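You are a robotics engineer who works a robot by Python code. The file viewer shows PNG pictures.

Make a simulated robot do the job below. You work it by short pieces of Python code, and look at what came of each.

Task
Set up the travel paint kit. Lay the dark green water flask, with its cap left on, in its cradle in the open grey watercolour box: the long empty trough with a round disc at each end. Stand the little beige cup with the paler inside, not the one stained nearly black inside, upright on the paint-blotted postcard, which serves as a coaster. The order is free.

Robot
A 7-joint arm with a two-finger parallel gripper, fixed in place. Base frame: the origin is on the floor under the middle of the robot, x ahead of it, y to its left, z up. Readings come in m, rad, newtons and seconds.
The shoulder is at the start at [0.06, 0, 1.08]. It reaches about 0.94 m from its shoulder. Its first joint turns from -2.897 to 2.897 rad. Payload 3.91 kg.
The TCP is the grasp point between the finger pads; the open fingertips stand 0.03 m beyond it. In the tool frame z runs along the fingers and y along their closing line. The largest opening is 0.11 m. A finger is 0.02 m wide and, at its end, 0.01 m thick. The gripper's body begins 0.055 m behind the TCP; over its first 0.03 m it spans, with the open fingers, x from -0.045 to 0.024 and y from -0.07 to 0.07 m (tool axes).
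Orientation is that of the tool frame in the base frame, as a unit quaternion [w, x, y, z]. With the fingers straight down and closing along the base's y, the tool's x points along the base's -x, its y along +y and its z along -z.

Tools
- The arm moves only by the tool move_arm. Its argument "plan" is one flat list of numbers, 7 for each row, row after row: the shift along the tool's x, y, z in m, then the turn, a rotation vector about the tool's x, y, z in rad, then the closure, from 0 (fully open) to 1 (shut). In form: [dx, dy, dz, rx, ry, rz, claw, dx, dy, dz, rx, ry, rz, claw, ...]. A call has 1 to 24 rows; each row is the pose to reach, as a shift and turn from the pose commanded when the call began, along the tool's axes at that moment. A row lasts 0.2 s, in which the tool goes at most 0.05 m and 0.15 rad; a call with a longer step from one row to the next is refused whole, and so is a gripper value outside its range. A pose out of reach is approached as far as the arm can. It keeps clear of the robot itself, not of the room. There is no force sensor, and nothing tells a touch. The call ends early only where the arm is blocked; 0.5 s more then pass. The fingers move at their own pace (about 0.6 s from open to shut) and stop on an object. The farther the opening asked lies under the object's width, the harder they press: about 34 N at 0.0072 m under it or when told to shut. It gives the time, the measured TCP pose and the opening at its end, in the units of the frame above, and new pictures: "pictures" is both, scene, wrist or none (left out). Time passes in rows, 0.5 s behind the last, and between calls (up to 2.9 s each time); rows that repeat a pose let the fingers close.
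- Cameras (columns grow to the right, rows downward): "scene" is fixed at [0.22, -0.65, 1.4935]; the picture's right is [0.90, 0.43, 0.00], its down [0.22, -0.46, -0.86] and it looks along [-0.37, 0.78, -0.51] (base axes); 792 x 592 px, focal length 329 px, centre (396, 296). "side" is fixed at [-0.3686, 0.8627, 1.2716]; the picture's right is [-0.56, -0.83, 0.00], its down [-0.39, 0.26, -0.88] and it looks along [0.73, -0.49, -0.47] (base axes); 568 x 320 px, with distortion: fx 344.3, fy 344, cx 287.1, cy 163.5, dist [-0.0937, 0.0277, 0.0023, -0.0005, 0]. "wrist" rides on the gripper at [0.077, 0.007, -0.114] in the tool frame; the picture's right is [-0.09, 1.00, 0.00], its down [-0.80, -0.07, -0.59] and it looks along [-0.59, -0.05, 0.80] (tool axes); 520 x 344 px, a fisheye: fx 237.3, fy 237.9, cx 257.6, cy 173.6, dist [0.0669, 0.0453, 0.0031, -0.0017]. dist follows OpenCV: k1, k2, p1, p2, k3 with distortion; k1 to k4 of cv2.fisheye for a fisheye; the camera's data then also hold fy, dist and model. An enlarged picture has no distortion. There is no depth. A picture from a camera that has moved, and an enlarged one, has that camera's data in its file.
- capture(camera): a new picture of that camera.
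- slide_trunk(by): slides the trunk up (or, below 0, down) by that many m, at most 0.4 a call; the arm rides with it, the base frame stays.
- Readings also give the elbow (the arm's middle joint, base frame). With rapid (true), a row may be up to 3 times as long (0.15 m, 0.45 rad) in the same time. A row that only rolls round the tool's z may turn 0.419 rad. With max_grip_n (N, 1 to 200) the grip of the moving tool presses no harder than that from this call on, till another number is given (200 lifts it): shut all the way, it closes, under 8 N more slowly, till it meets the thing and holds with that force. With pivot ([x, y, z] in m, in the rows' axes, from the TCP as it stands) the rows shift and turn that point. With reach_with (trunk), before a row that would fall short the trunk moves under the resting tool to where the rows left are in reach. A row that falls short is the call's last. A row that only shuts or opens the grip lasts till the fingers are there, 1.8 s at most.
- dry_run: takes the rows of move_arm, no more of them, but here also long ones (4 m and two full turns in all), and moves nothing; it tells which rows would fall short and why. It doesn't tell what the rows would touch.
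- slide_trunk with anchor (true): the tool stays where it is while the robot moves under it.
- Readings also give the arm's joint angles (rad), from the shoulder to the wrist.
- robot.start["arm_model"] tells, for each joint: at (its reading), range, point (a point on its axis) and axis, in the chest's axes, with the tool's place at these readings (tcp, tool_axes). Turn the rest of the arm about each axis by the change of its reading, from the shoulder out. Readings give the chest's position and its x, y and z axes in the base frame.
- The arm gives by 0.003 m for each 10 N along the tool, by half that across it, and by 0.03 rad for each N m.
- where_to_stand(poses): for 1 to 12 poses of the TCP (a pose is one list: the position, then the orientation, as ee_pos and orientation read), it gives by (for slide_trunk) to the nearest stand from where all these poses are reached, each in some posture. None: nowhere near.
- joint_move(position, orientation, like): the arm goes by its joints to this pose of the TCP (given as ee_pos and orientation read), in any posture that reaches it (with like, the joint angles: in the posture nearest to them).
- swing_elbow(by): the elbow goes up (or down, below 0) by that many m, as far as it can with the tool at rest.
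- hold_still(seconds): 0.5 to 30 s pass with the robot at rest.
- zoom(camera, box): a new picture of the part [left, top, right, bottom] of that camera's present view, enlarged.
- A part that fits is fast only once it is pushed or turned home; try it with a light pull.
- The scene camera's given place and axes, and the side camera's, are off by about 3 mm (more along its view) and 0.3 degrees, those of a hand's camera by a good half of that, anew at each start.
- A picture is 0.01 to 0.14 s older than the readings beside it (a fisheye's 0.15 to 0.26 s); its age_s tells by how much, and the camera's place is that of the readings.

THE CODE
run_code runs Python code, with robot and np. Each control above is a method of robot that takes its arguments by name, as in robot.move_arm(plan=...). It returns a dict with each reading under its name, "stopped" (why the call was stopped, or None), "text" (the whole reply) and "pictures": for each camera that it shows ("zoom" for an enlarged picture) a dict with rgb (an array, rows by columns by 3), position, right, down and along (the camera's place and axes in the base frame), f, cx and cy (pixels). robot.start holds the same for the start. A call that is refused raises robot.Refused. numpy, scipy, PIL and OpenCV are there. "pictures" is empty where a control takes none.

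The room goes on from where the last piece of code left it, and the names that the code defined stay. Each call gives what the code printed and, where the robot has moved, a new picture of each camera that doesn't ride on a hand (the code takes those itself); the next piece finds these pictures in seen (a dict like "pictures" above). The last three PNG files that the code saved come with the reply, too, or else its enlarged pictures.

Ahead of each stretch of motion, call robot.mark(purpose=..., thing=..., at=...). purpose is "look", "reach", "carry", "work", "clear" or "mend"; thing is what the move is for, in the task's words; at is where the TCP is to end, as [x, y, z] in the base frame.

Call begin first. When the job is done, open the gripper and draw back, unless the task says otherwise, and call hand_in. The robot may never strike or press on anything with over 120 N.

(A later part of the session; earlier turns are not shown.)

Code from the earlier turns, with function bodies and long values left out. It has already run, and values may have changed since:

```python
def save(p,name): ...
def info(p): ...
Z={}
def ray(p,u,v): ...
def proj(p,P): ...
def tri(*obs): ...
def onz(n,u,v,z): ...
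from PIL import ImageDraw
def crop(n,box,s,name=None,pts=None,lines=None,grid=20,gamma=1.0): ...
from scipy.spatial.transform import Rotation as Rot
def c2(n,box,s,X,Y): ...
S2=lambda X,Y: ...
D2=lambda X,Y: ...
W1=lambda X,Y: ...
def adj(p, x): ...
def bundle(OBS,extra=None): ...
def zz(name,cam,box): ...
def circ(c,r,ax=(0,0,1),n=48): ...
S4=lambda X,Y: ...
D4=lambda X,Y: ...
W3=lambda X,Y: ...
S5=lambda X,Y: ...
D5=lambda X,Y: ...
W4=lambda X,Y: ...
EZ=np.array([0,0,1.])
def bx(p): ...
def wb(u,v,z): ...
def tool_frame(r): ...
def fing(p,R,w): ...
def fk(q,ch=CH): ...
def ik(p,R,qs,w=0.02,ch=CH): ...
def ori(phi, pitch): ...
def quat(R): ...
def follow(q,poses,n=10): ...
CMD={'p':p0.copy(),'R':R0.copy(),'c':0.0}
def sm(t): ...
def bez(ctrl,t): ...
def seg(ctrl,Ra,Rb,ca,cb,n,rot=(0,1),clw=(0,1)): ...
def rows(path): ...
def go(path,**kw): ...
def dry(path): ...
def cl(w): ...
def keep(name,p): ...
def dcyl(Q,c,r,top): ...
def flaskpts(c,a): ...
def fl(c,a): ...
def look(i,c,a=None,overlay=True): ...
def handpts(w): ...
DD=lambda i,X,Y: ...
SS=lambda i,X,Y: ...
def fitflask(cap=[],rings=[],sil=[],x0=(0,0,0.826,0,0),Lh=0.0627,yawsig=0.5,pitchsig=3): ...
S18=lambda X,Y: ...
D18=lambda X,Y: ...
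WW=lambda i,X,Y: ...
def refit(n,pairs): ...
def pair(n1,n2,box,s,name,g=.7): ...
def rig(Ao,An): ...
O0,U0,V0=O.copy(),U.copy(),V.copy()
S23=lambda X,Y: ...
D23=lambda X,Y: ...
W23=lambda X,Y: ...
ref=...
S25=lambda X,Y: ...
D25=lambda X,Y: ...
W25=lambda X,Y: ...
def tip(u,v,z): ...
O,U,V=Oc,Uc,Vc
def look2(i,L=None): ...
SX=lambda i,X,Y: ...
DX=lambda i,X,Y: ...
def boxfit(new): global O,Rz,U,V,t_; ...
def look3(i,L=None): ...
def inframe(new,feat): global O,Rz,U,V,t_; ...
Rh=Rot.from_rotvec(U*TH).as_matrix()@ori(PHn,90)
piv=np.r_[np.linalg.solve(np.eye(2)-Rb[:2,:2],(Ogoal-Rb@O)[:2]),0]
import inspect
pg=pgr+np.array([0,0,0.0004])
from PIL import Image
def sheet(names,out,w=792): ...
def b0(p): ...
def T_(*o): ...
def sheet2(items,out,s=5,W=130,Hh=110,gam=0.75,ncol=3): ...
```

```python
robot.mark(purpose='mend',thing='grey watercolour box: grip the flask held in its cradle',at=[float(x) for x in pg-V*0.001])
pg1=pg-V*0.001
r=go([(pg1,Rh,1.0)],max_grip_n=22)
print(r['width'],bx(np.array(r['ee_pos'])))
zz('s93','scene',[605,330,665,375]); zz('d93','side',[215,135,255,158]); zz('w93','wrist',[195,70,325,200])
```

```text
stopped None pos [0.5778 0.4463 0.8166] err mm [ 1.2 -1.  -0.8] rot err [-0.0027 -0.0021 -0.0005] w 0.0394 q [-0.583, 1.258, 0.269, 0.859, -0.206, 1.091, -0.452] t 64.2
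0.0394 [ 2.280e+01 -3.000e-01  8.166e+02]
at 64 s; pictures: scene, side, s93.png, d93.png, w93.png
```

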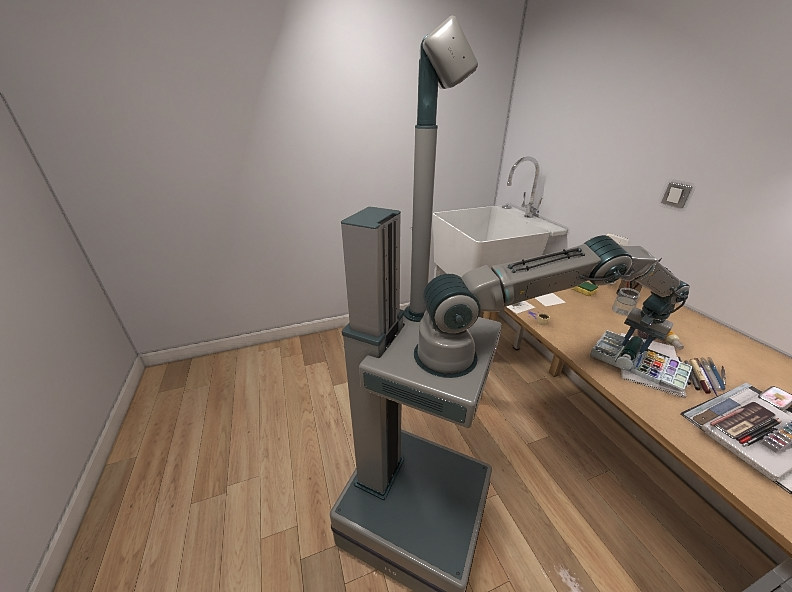

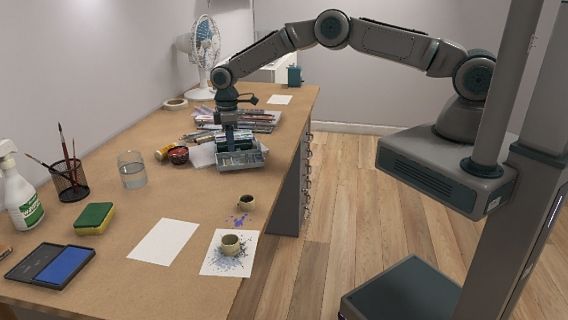

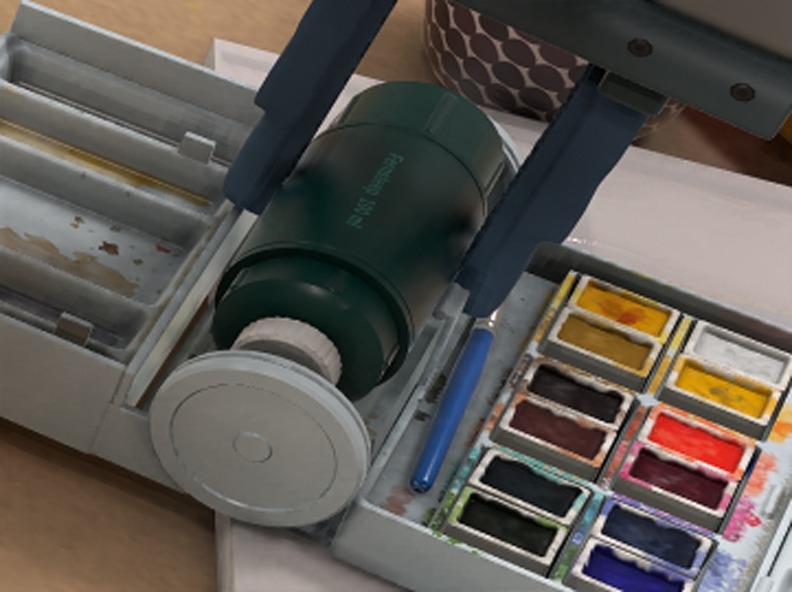

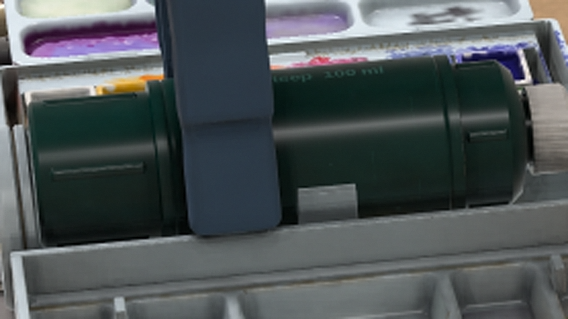

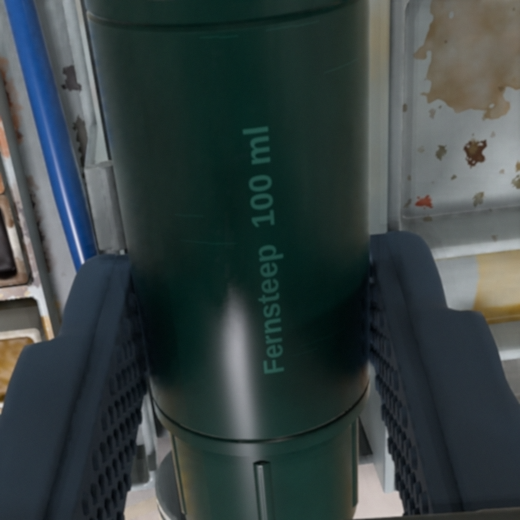

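```python
ang=np.radians(46.5)
def rotp(t):
    Rz_=Rot.from_rotvec([0,0,ang*t]).as_matrix()
    p=piv+Rz_@(pg1-piv)
    return p,Rz_@Rh
N=12
lift=[0.003,0.004,0.0045,0.0045,0.0045,0.0045,0.0045,0.0045,0.0045,0.0042,0.0035,0.0028]
path=[(pg1+EZ*0.0018,Rh,1.0)]
for i in range(N):
    t=(i+1)/N; t=t*t*(3-2*t)
    p,R=rotp(t); path.append((p+EZ*lift[i],R,1.0))
pE,RE=rotp(1.0); pE=pE+EZ*0.0018
path.append((pE,RE,1.0))
print(pE, np.round(np.abs(np.diff([Rot.from_matrix(x[1]@Rh.T).magnitude() for x in path])).max(),3))
robot.mark(purpose='mend',thing='grey watercolour box: turn it back to its place on the pad',at=[float(x) for x in pE])
r=go(path)
print(r['width'])
zz('s94','scene',[580,305,730,417]); zz('d94','side',[180,115,290,185]); zz('w94','wrist',[130,10,390,270])
```

```text
[0.60764301 0.43119822 0.81921976] 0.101
stopped None pos [0.6091 0.4311 0.8178] err mm [ 1.5 -0.1 -1.4] rot err [-0.0031  0.0022  0.0009] w 0.0391 q [-0.552, 1.368, 0.372, 0.63, -0.365, 1.271, -1.258] t 67.6
0.0391
at 68 s; pictures: scene, side, s94.png, d94.png, w94.png
```

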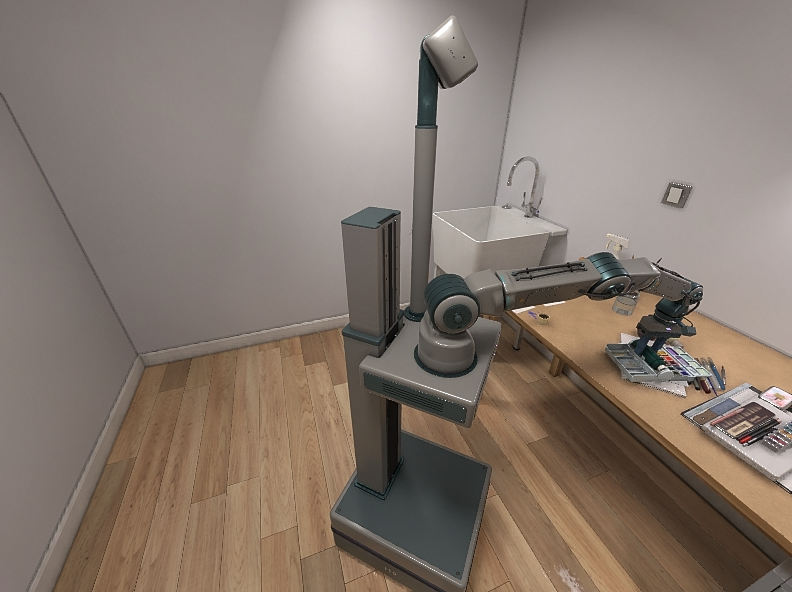

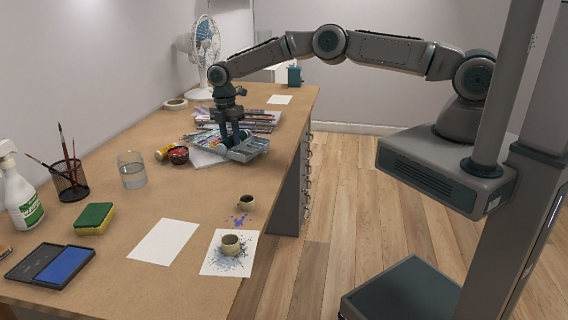

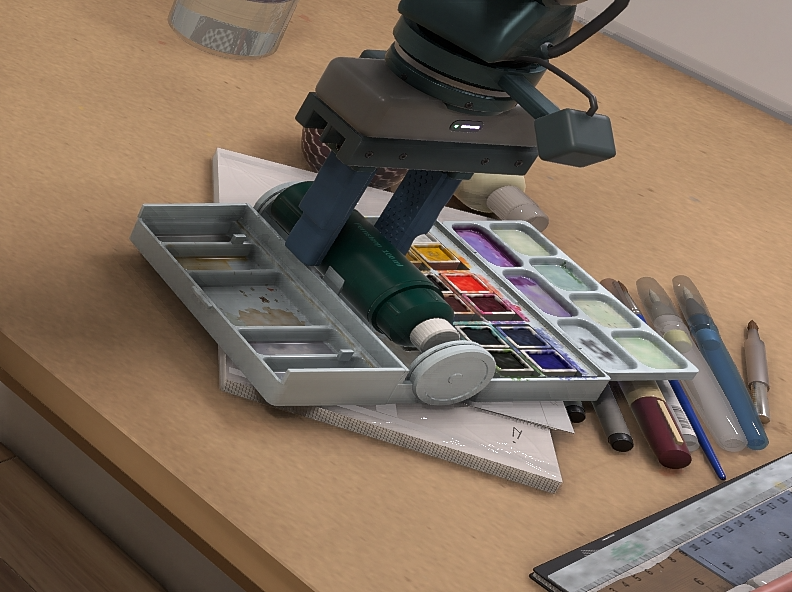

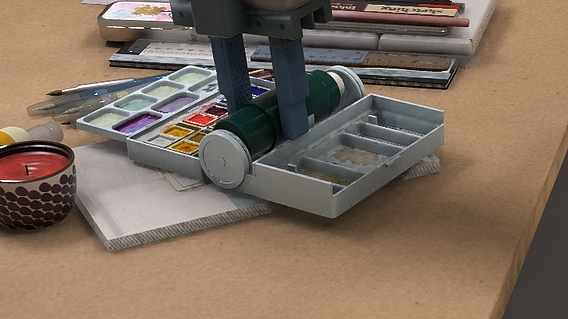

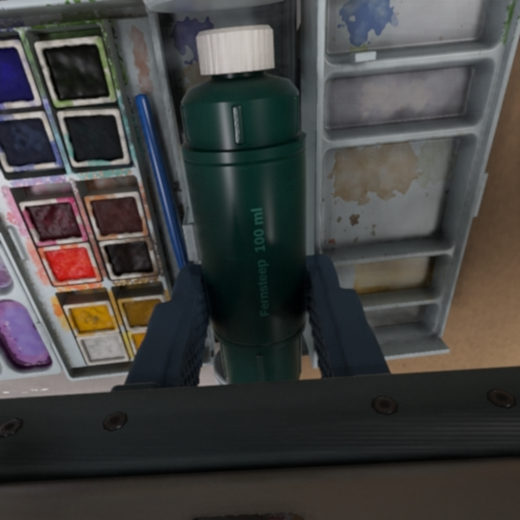

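```python
look3(95)
```

```text
at 72 s; pictures: d95_c.png, s95_c.png, w95_c.png
```

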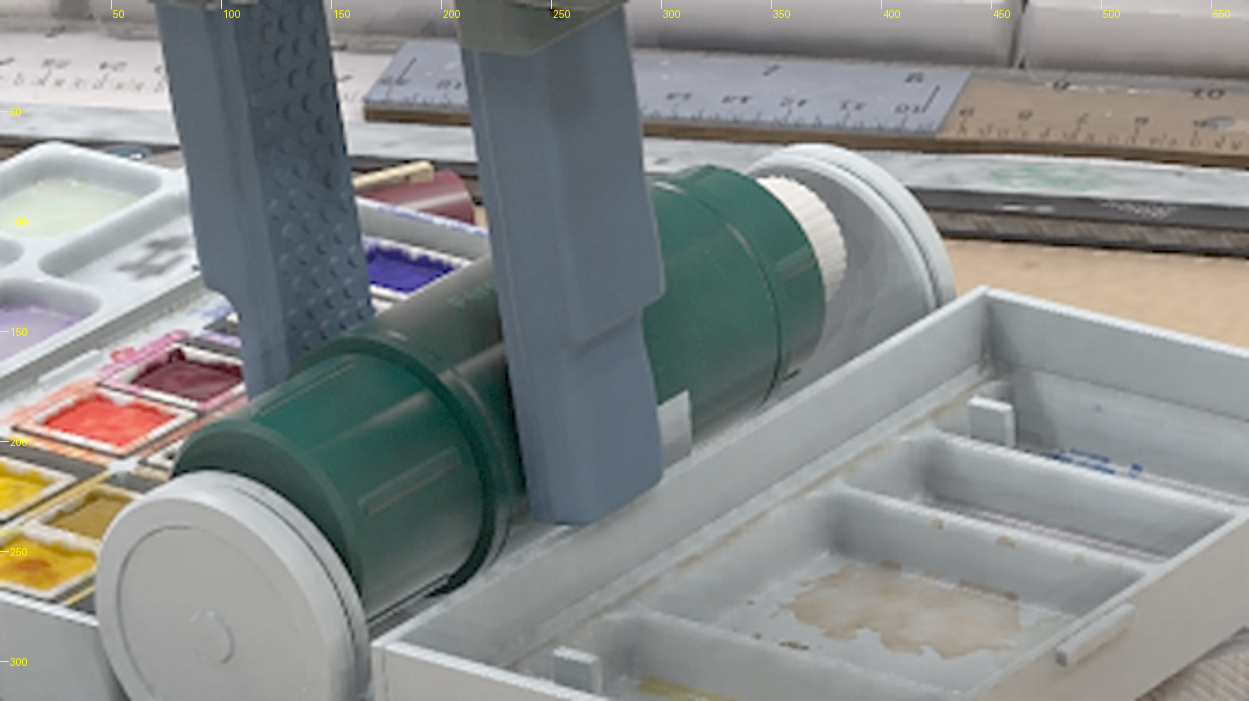

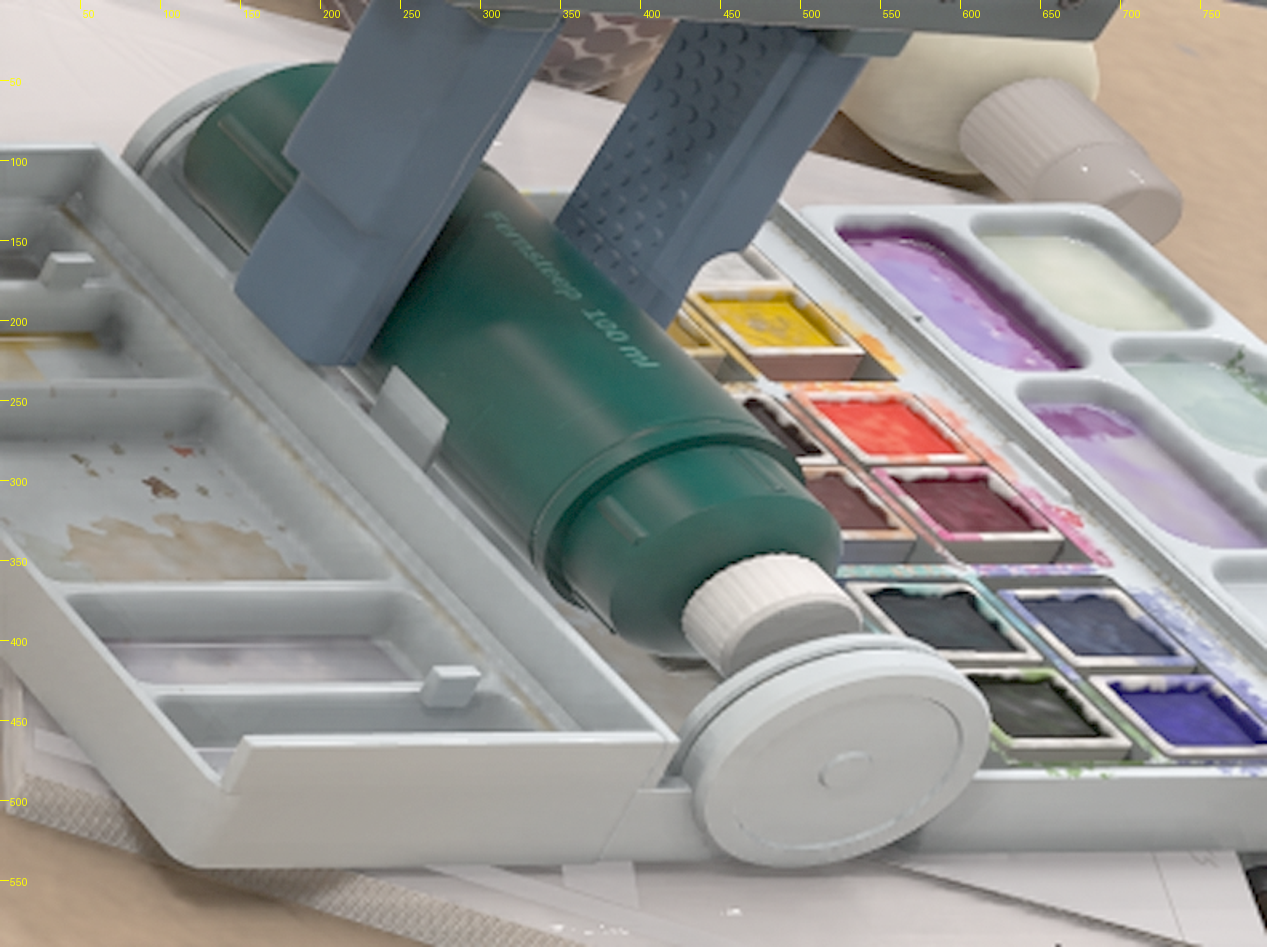

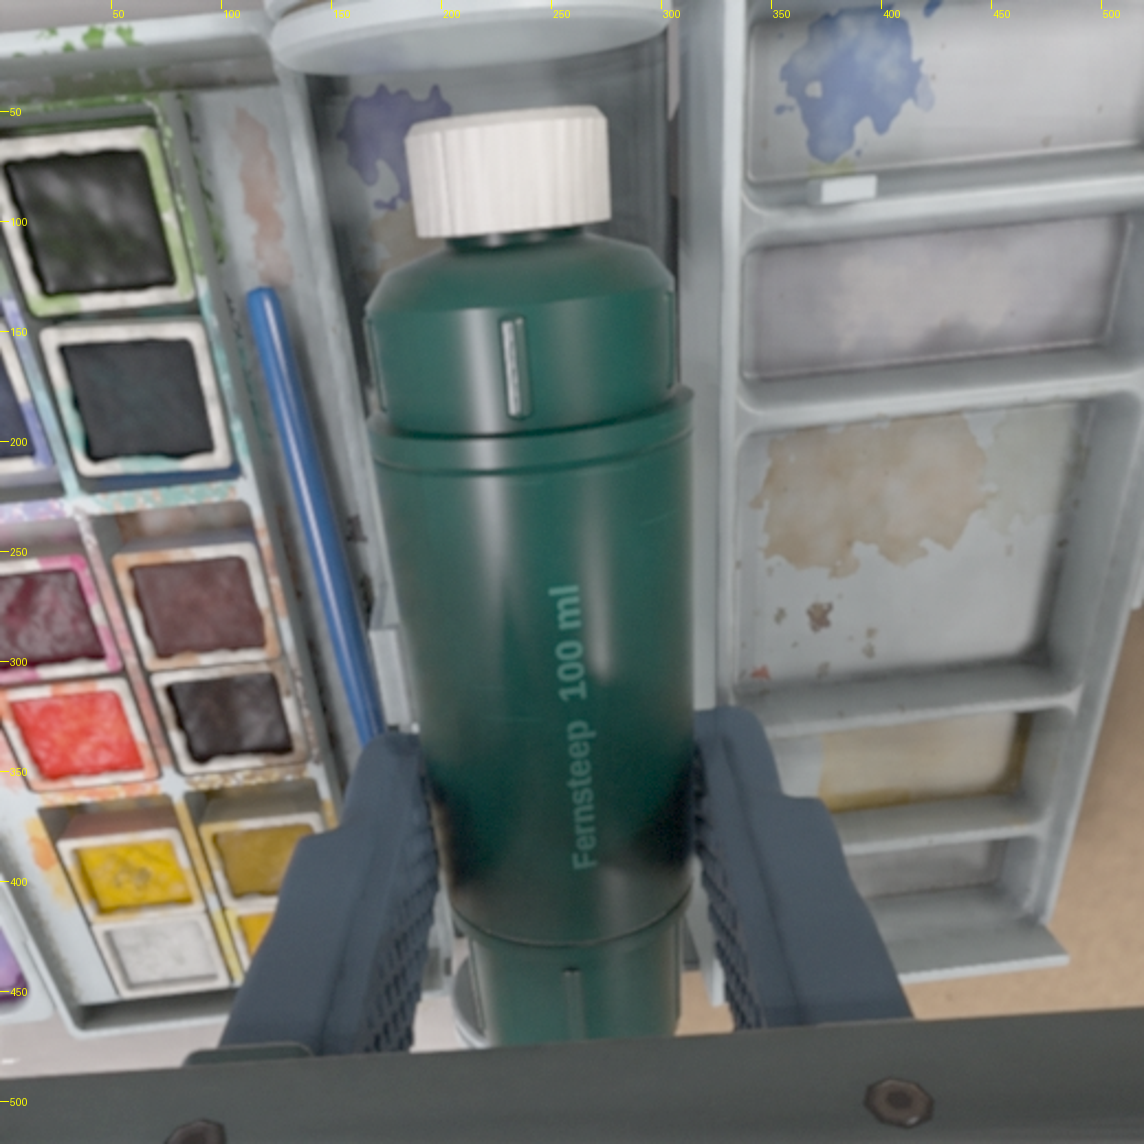

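```python
boxfit({'A':[SX(95,671,741),DX(95,982,289)],'B':[SX(95,93,148),DX(95,378,646)],
        'pegA':[SX(95,457,670),DX(95,990,402)],'pegB':[SX(95,72,257),DX(95,577,654)]})
print(O,U)
print(bx(CMD['p']),[bx(CMD['p']+RE[:,2]*0.03+RE[:,1]*s) for s in (0.0195,0.0295,-0.0195)])
```

```text
dz [0.     0.0007 0.0001 0.001 ]
turn deg -3.51 shift mm 1.2 -9.9
[0.61786447 0.41028088 0.        ] [-0.4357063   0.90008889  0.        ]
[ 2.330e+01 -1.000e-01  8.192e+02] [array([ 23. , -22.1, 791. ]), array([ 22.8, -32.1, 791.9]), array([ 23.5,  16.7, 787.6])]
at 72 s; pictures: none, as the robot has not moved
```

```python
p0=CMD['p'].copy(); upE=-RE[:,2]
pF=p0+np.array([-0.05,-0.02,0.15])
robot.mark(purpose='clear',thing='dark green water flask in the watercolour box',at=[float(x) for x in pF])
c1=cl(0.050)
path=[(p0,RE,c1),(p0+upE*0.006,RE,c1),(p0+upE*0.020,RE,c1),(p0+upE*0.040,RE,c1)]
pa=p0+upE*0.040
for t,c in ((0.2,c1),(0.42,0.4),(0.64,0.2),(0.82,0.0),(0.95,0.0),(1.0,0.0)):
    p=(1-t)**2*pa+2*t*(1-t)*(pa+np.array([0,0,0.06]))+t*t*pF
    path.append((p,RE,c))
r=go(path)
print(r['width'])
zz('s96','scene',[580,305,730,417]); zz('d96','side',[180,115,290,185]); zz('d97','side',[180,190,290,290])
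```

```text
stopped None pos [0.5597 0.41   0.967 ] err mm [ 2.1 -1.2 -2.2] rot err [ 0.0008 -0.0028 -0.0036] w 0.1096 q [-0.475, 0.967, 0.435, 1.051, -0.347, 1.274, -1.168] t 74.8
0.1096
at 75 s; pictures: scene, side, s96.png, d96.png, d97.png
```

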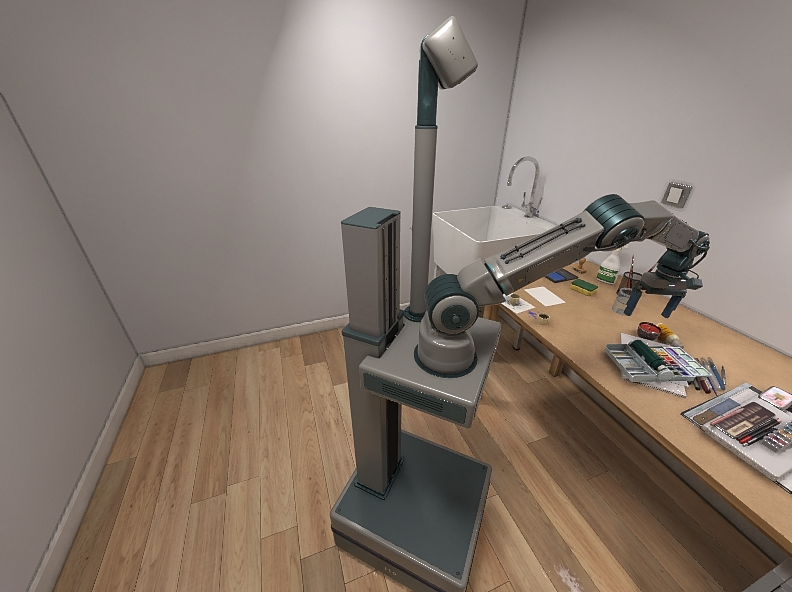

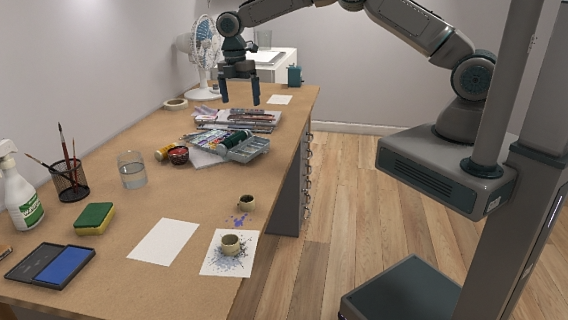

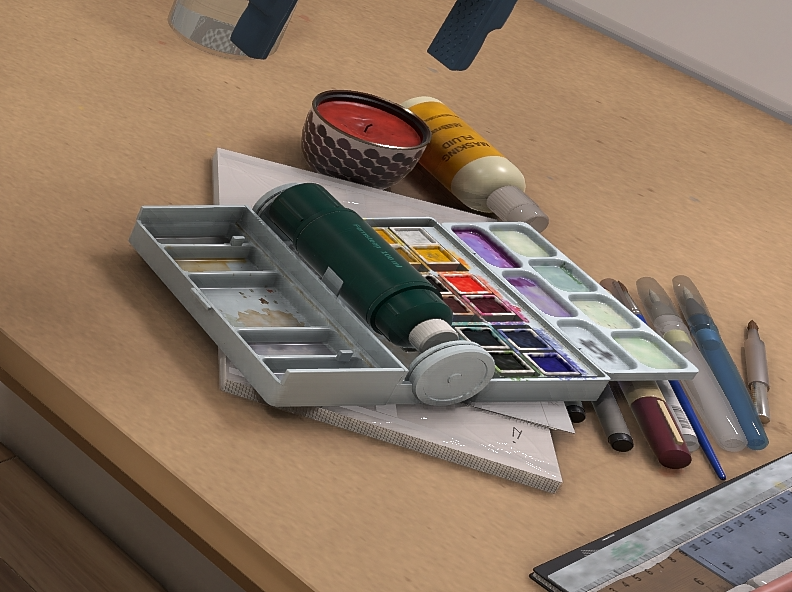

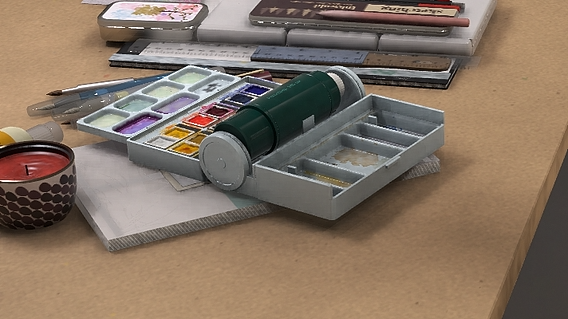

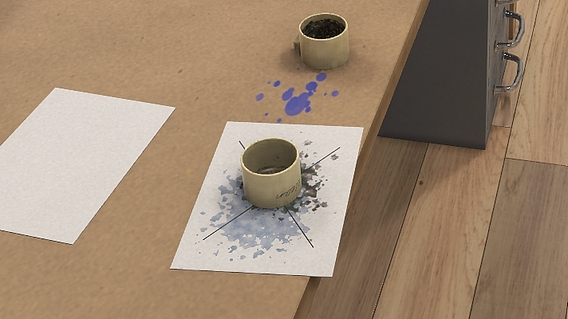

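```python
def cmp(cam,box,s,out):
    a=Image.fromarray(np.asarray(robot.start['pictures'][cam]['rgb']).astype(np.uint8)).crop(box)
    b=Image.fromarray(np.asarray(robot.capture(camera=cam)['pictures'][cam]['rgb']).astype(np.uint8)).crop(box)
    W,H=a.width*s,a.height*s
    S=Image.new('RGB',(W*2,H)); S.paste(a.resize((W,H),Image.BICUBIC),(0,0)); S.paste(b.resize((W,H),Image.BICUBIC),(W,0)); S.save(out)
zz('w98','wrist',[150,60,370,280])
cmp('scene',(490,230,792,500),3,'fin_s.png')
cmp('side',(0,60,330,320),3,'fin_d.png')
```

```text
at 75 s; pictures: w98.png, fin_s.png, fin_d.png
```

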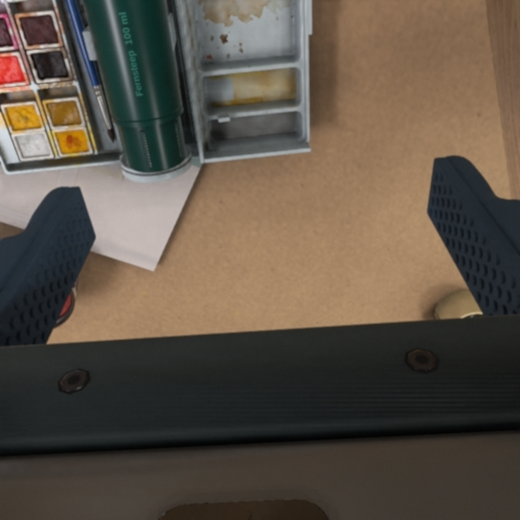

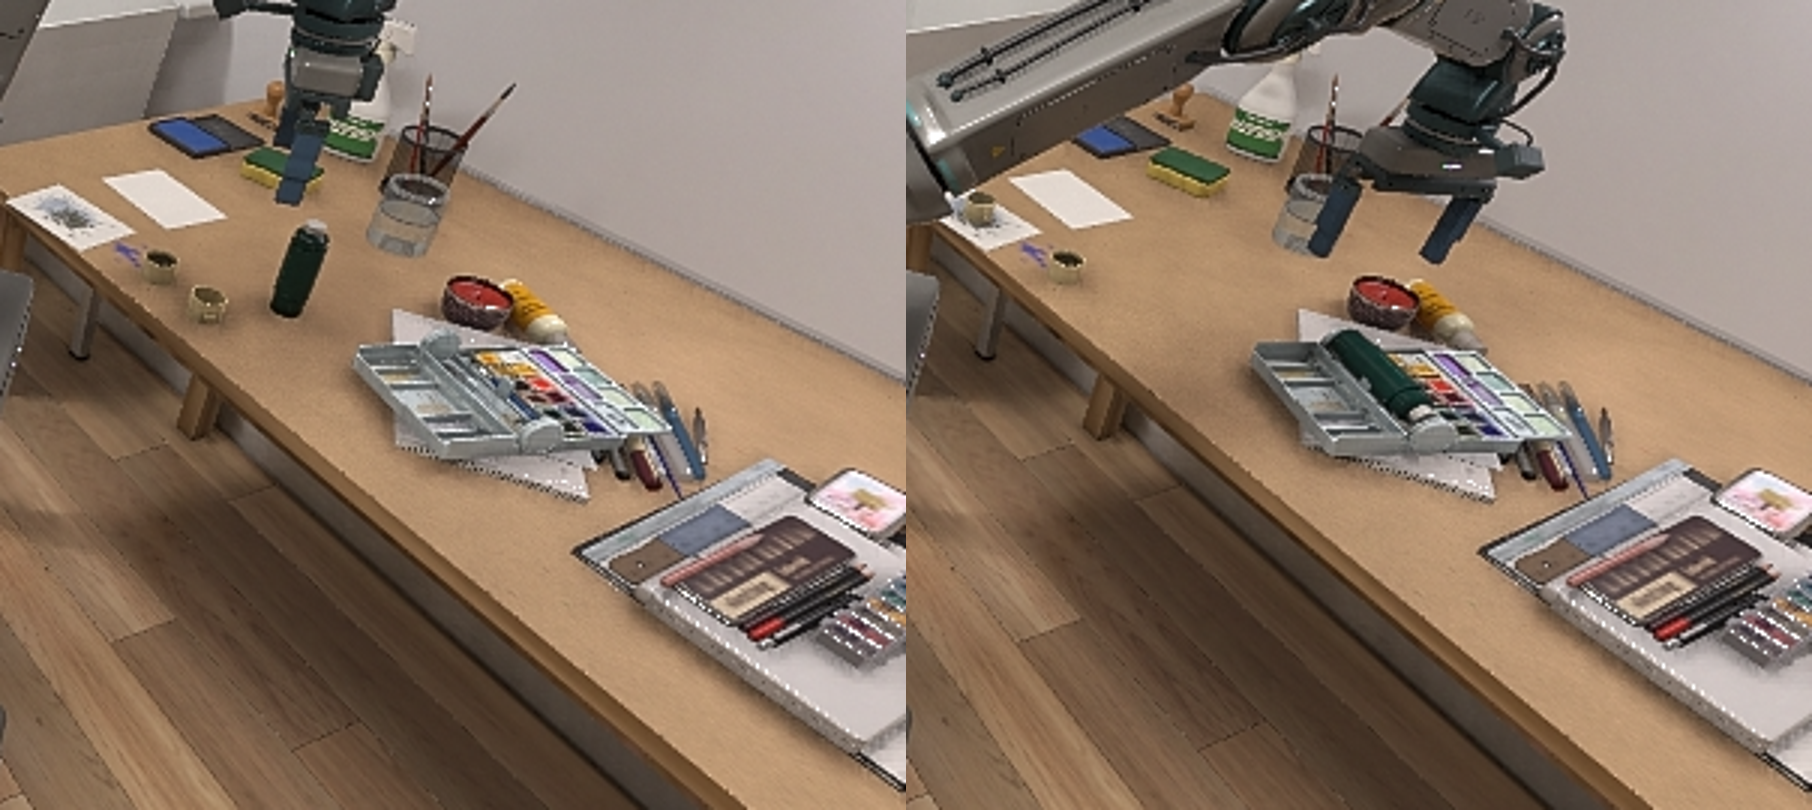

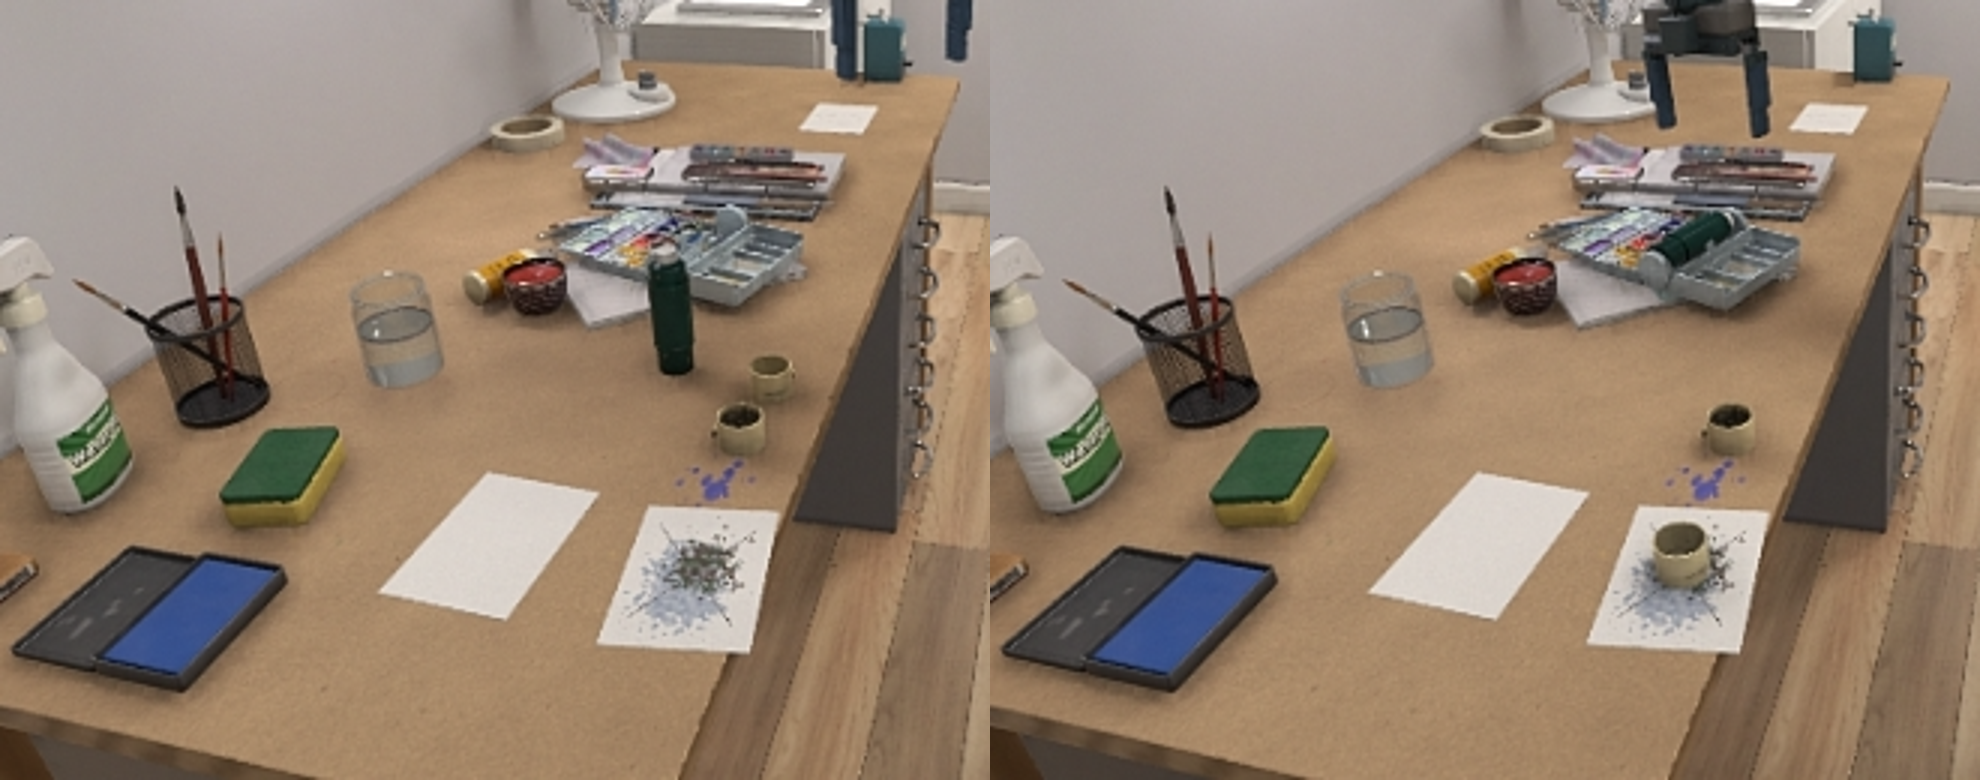

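Request:
hand_in()

```text
Handed in.
```

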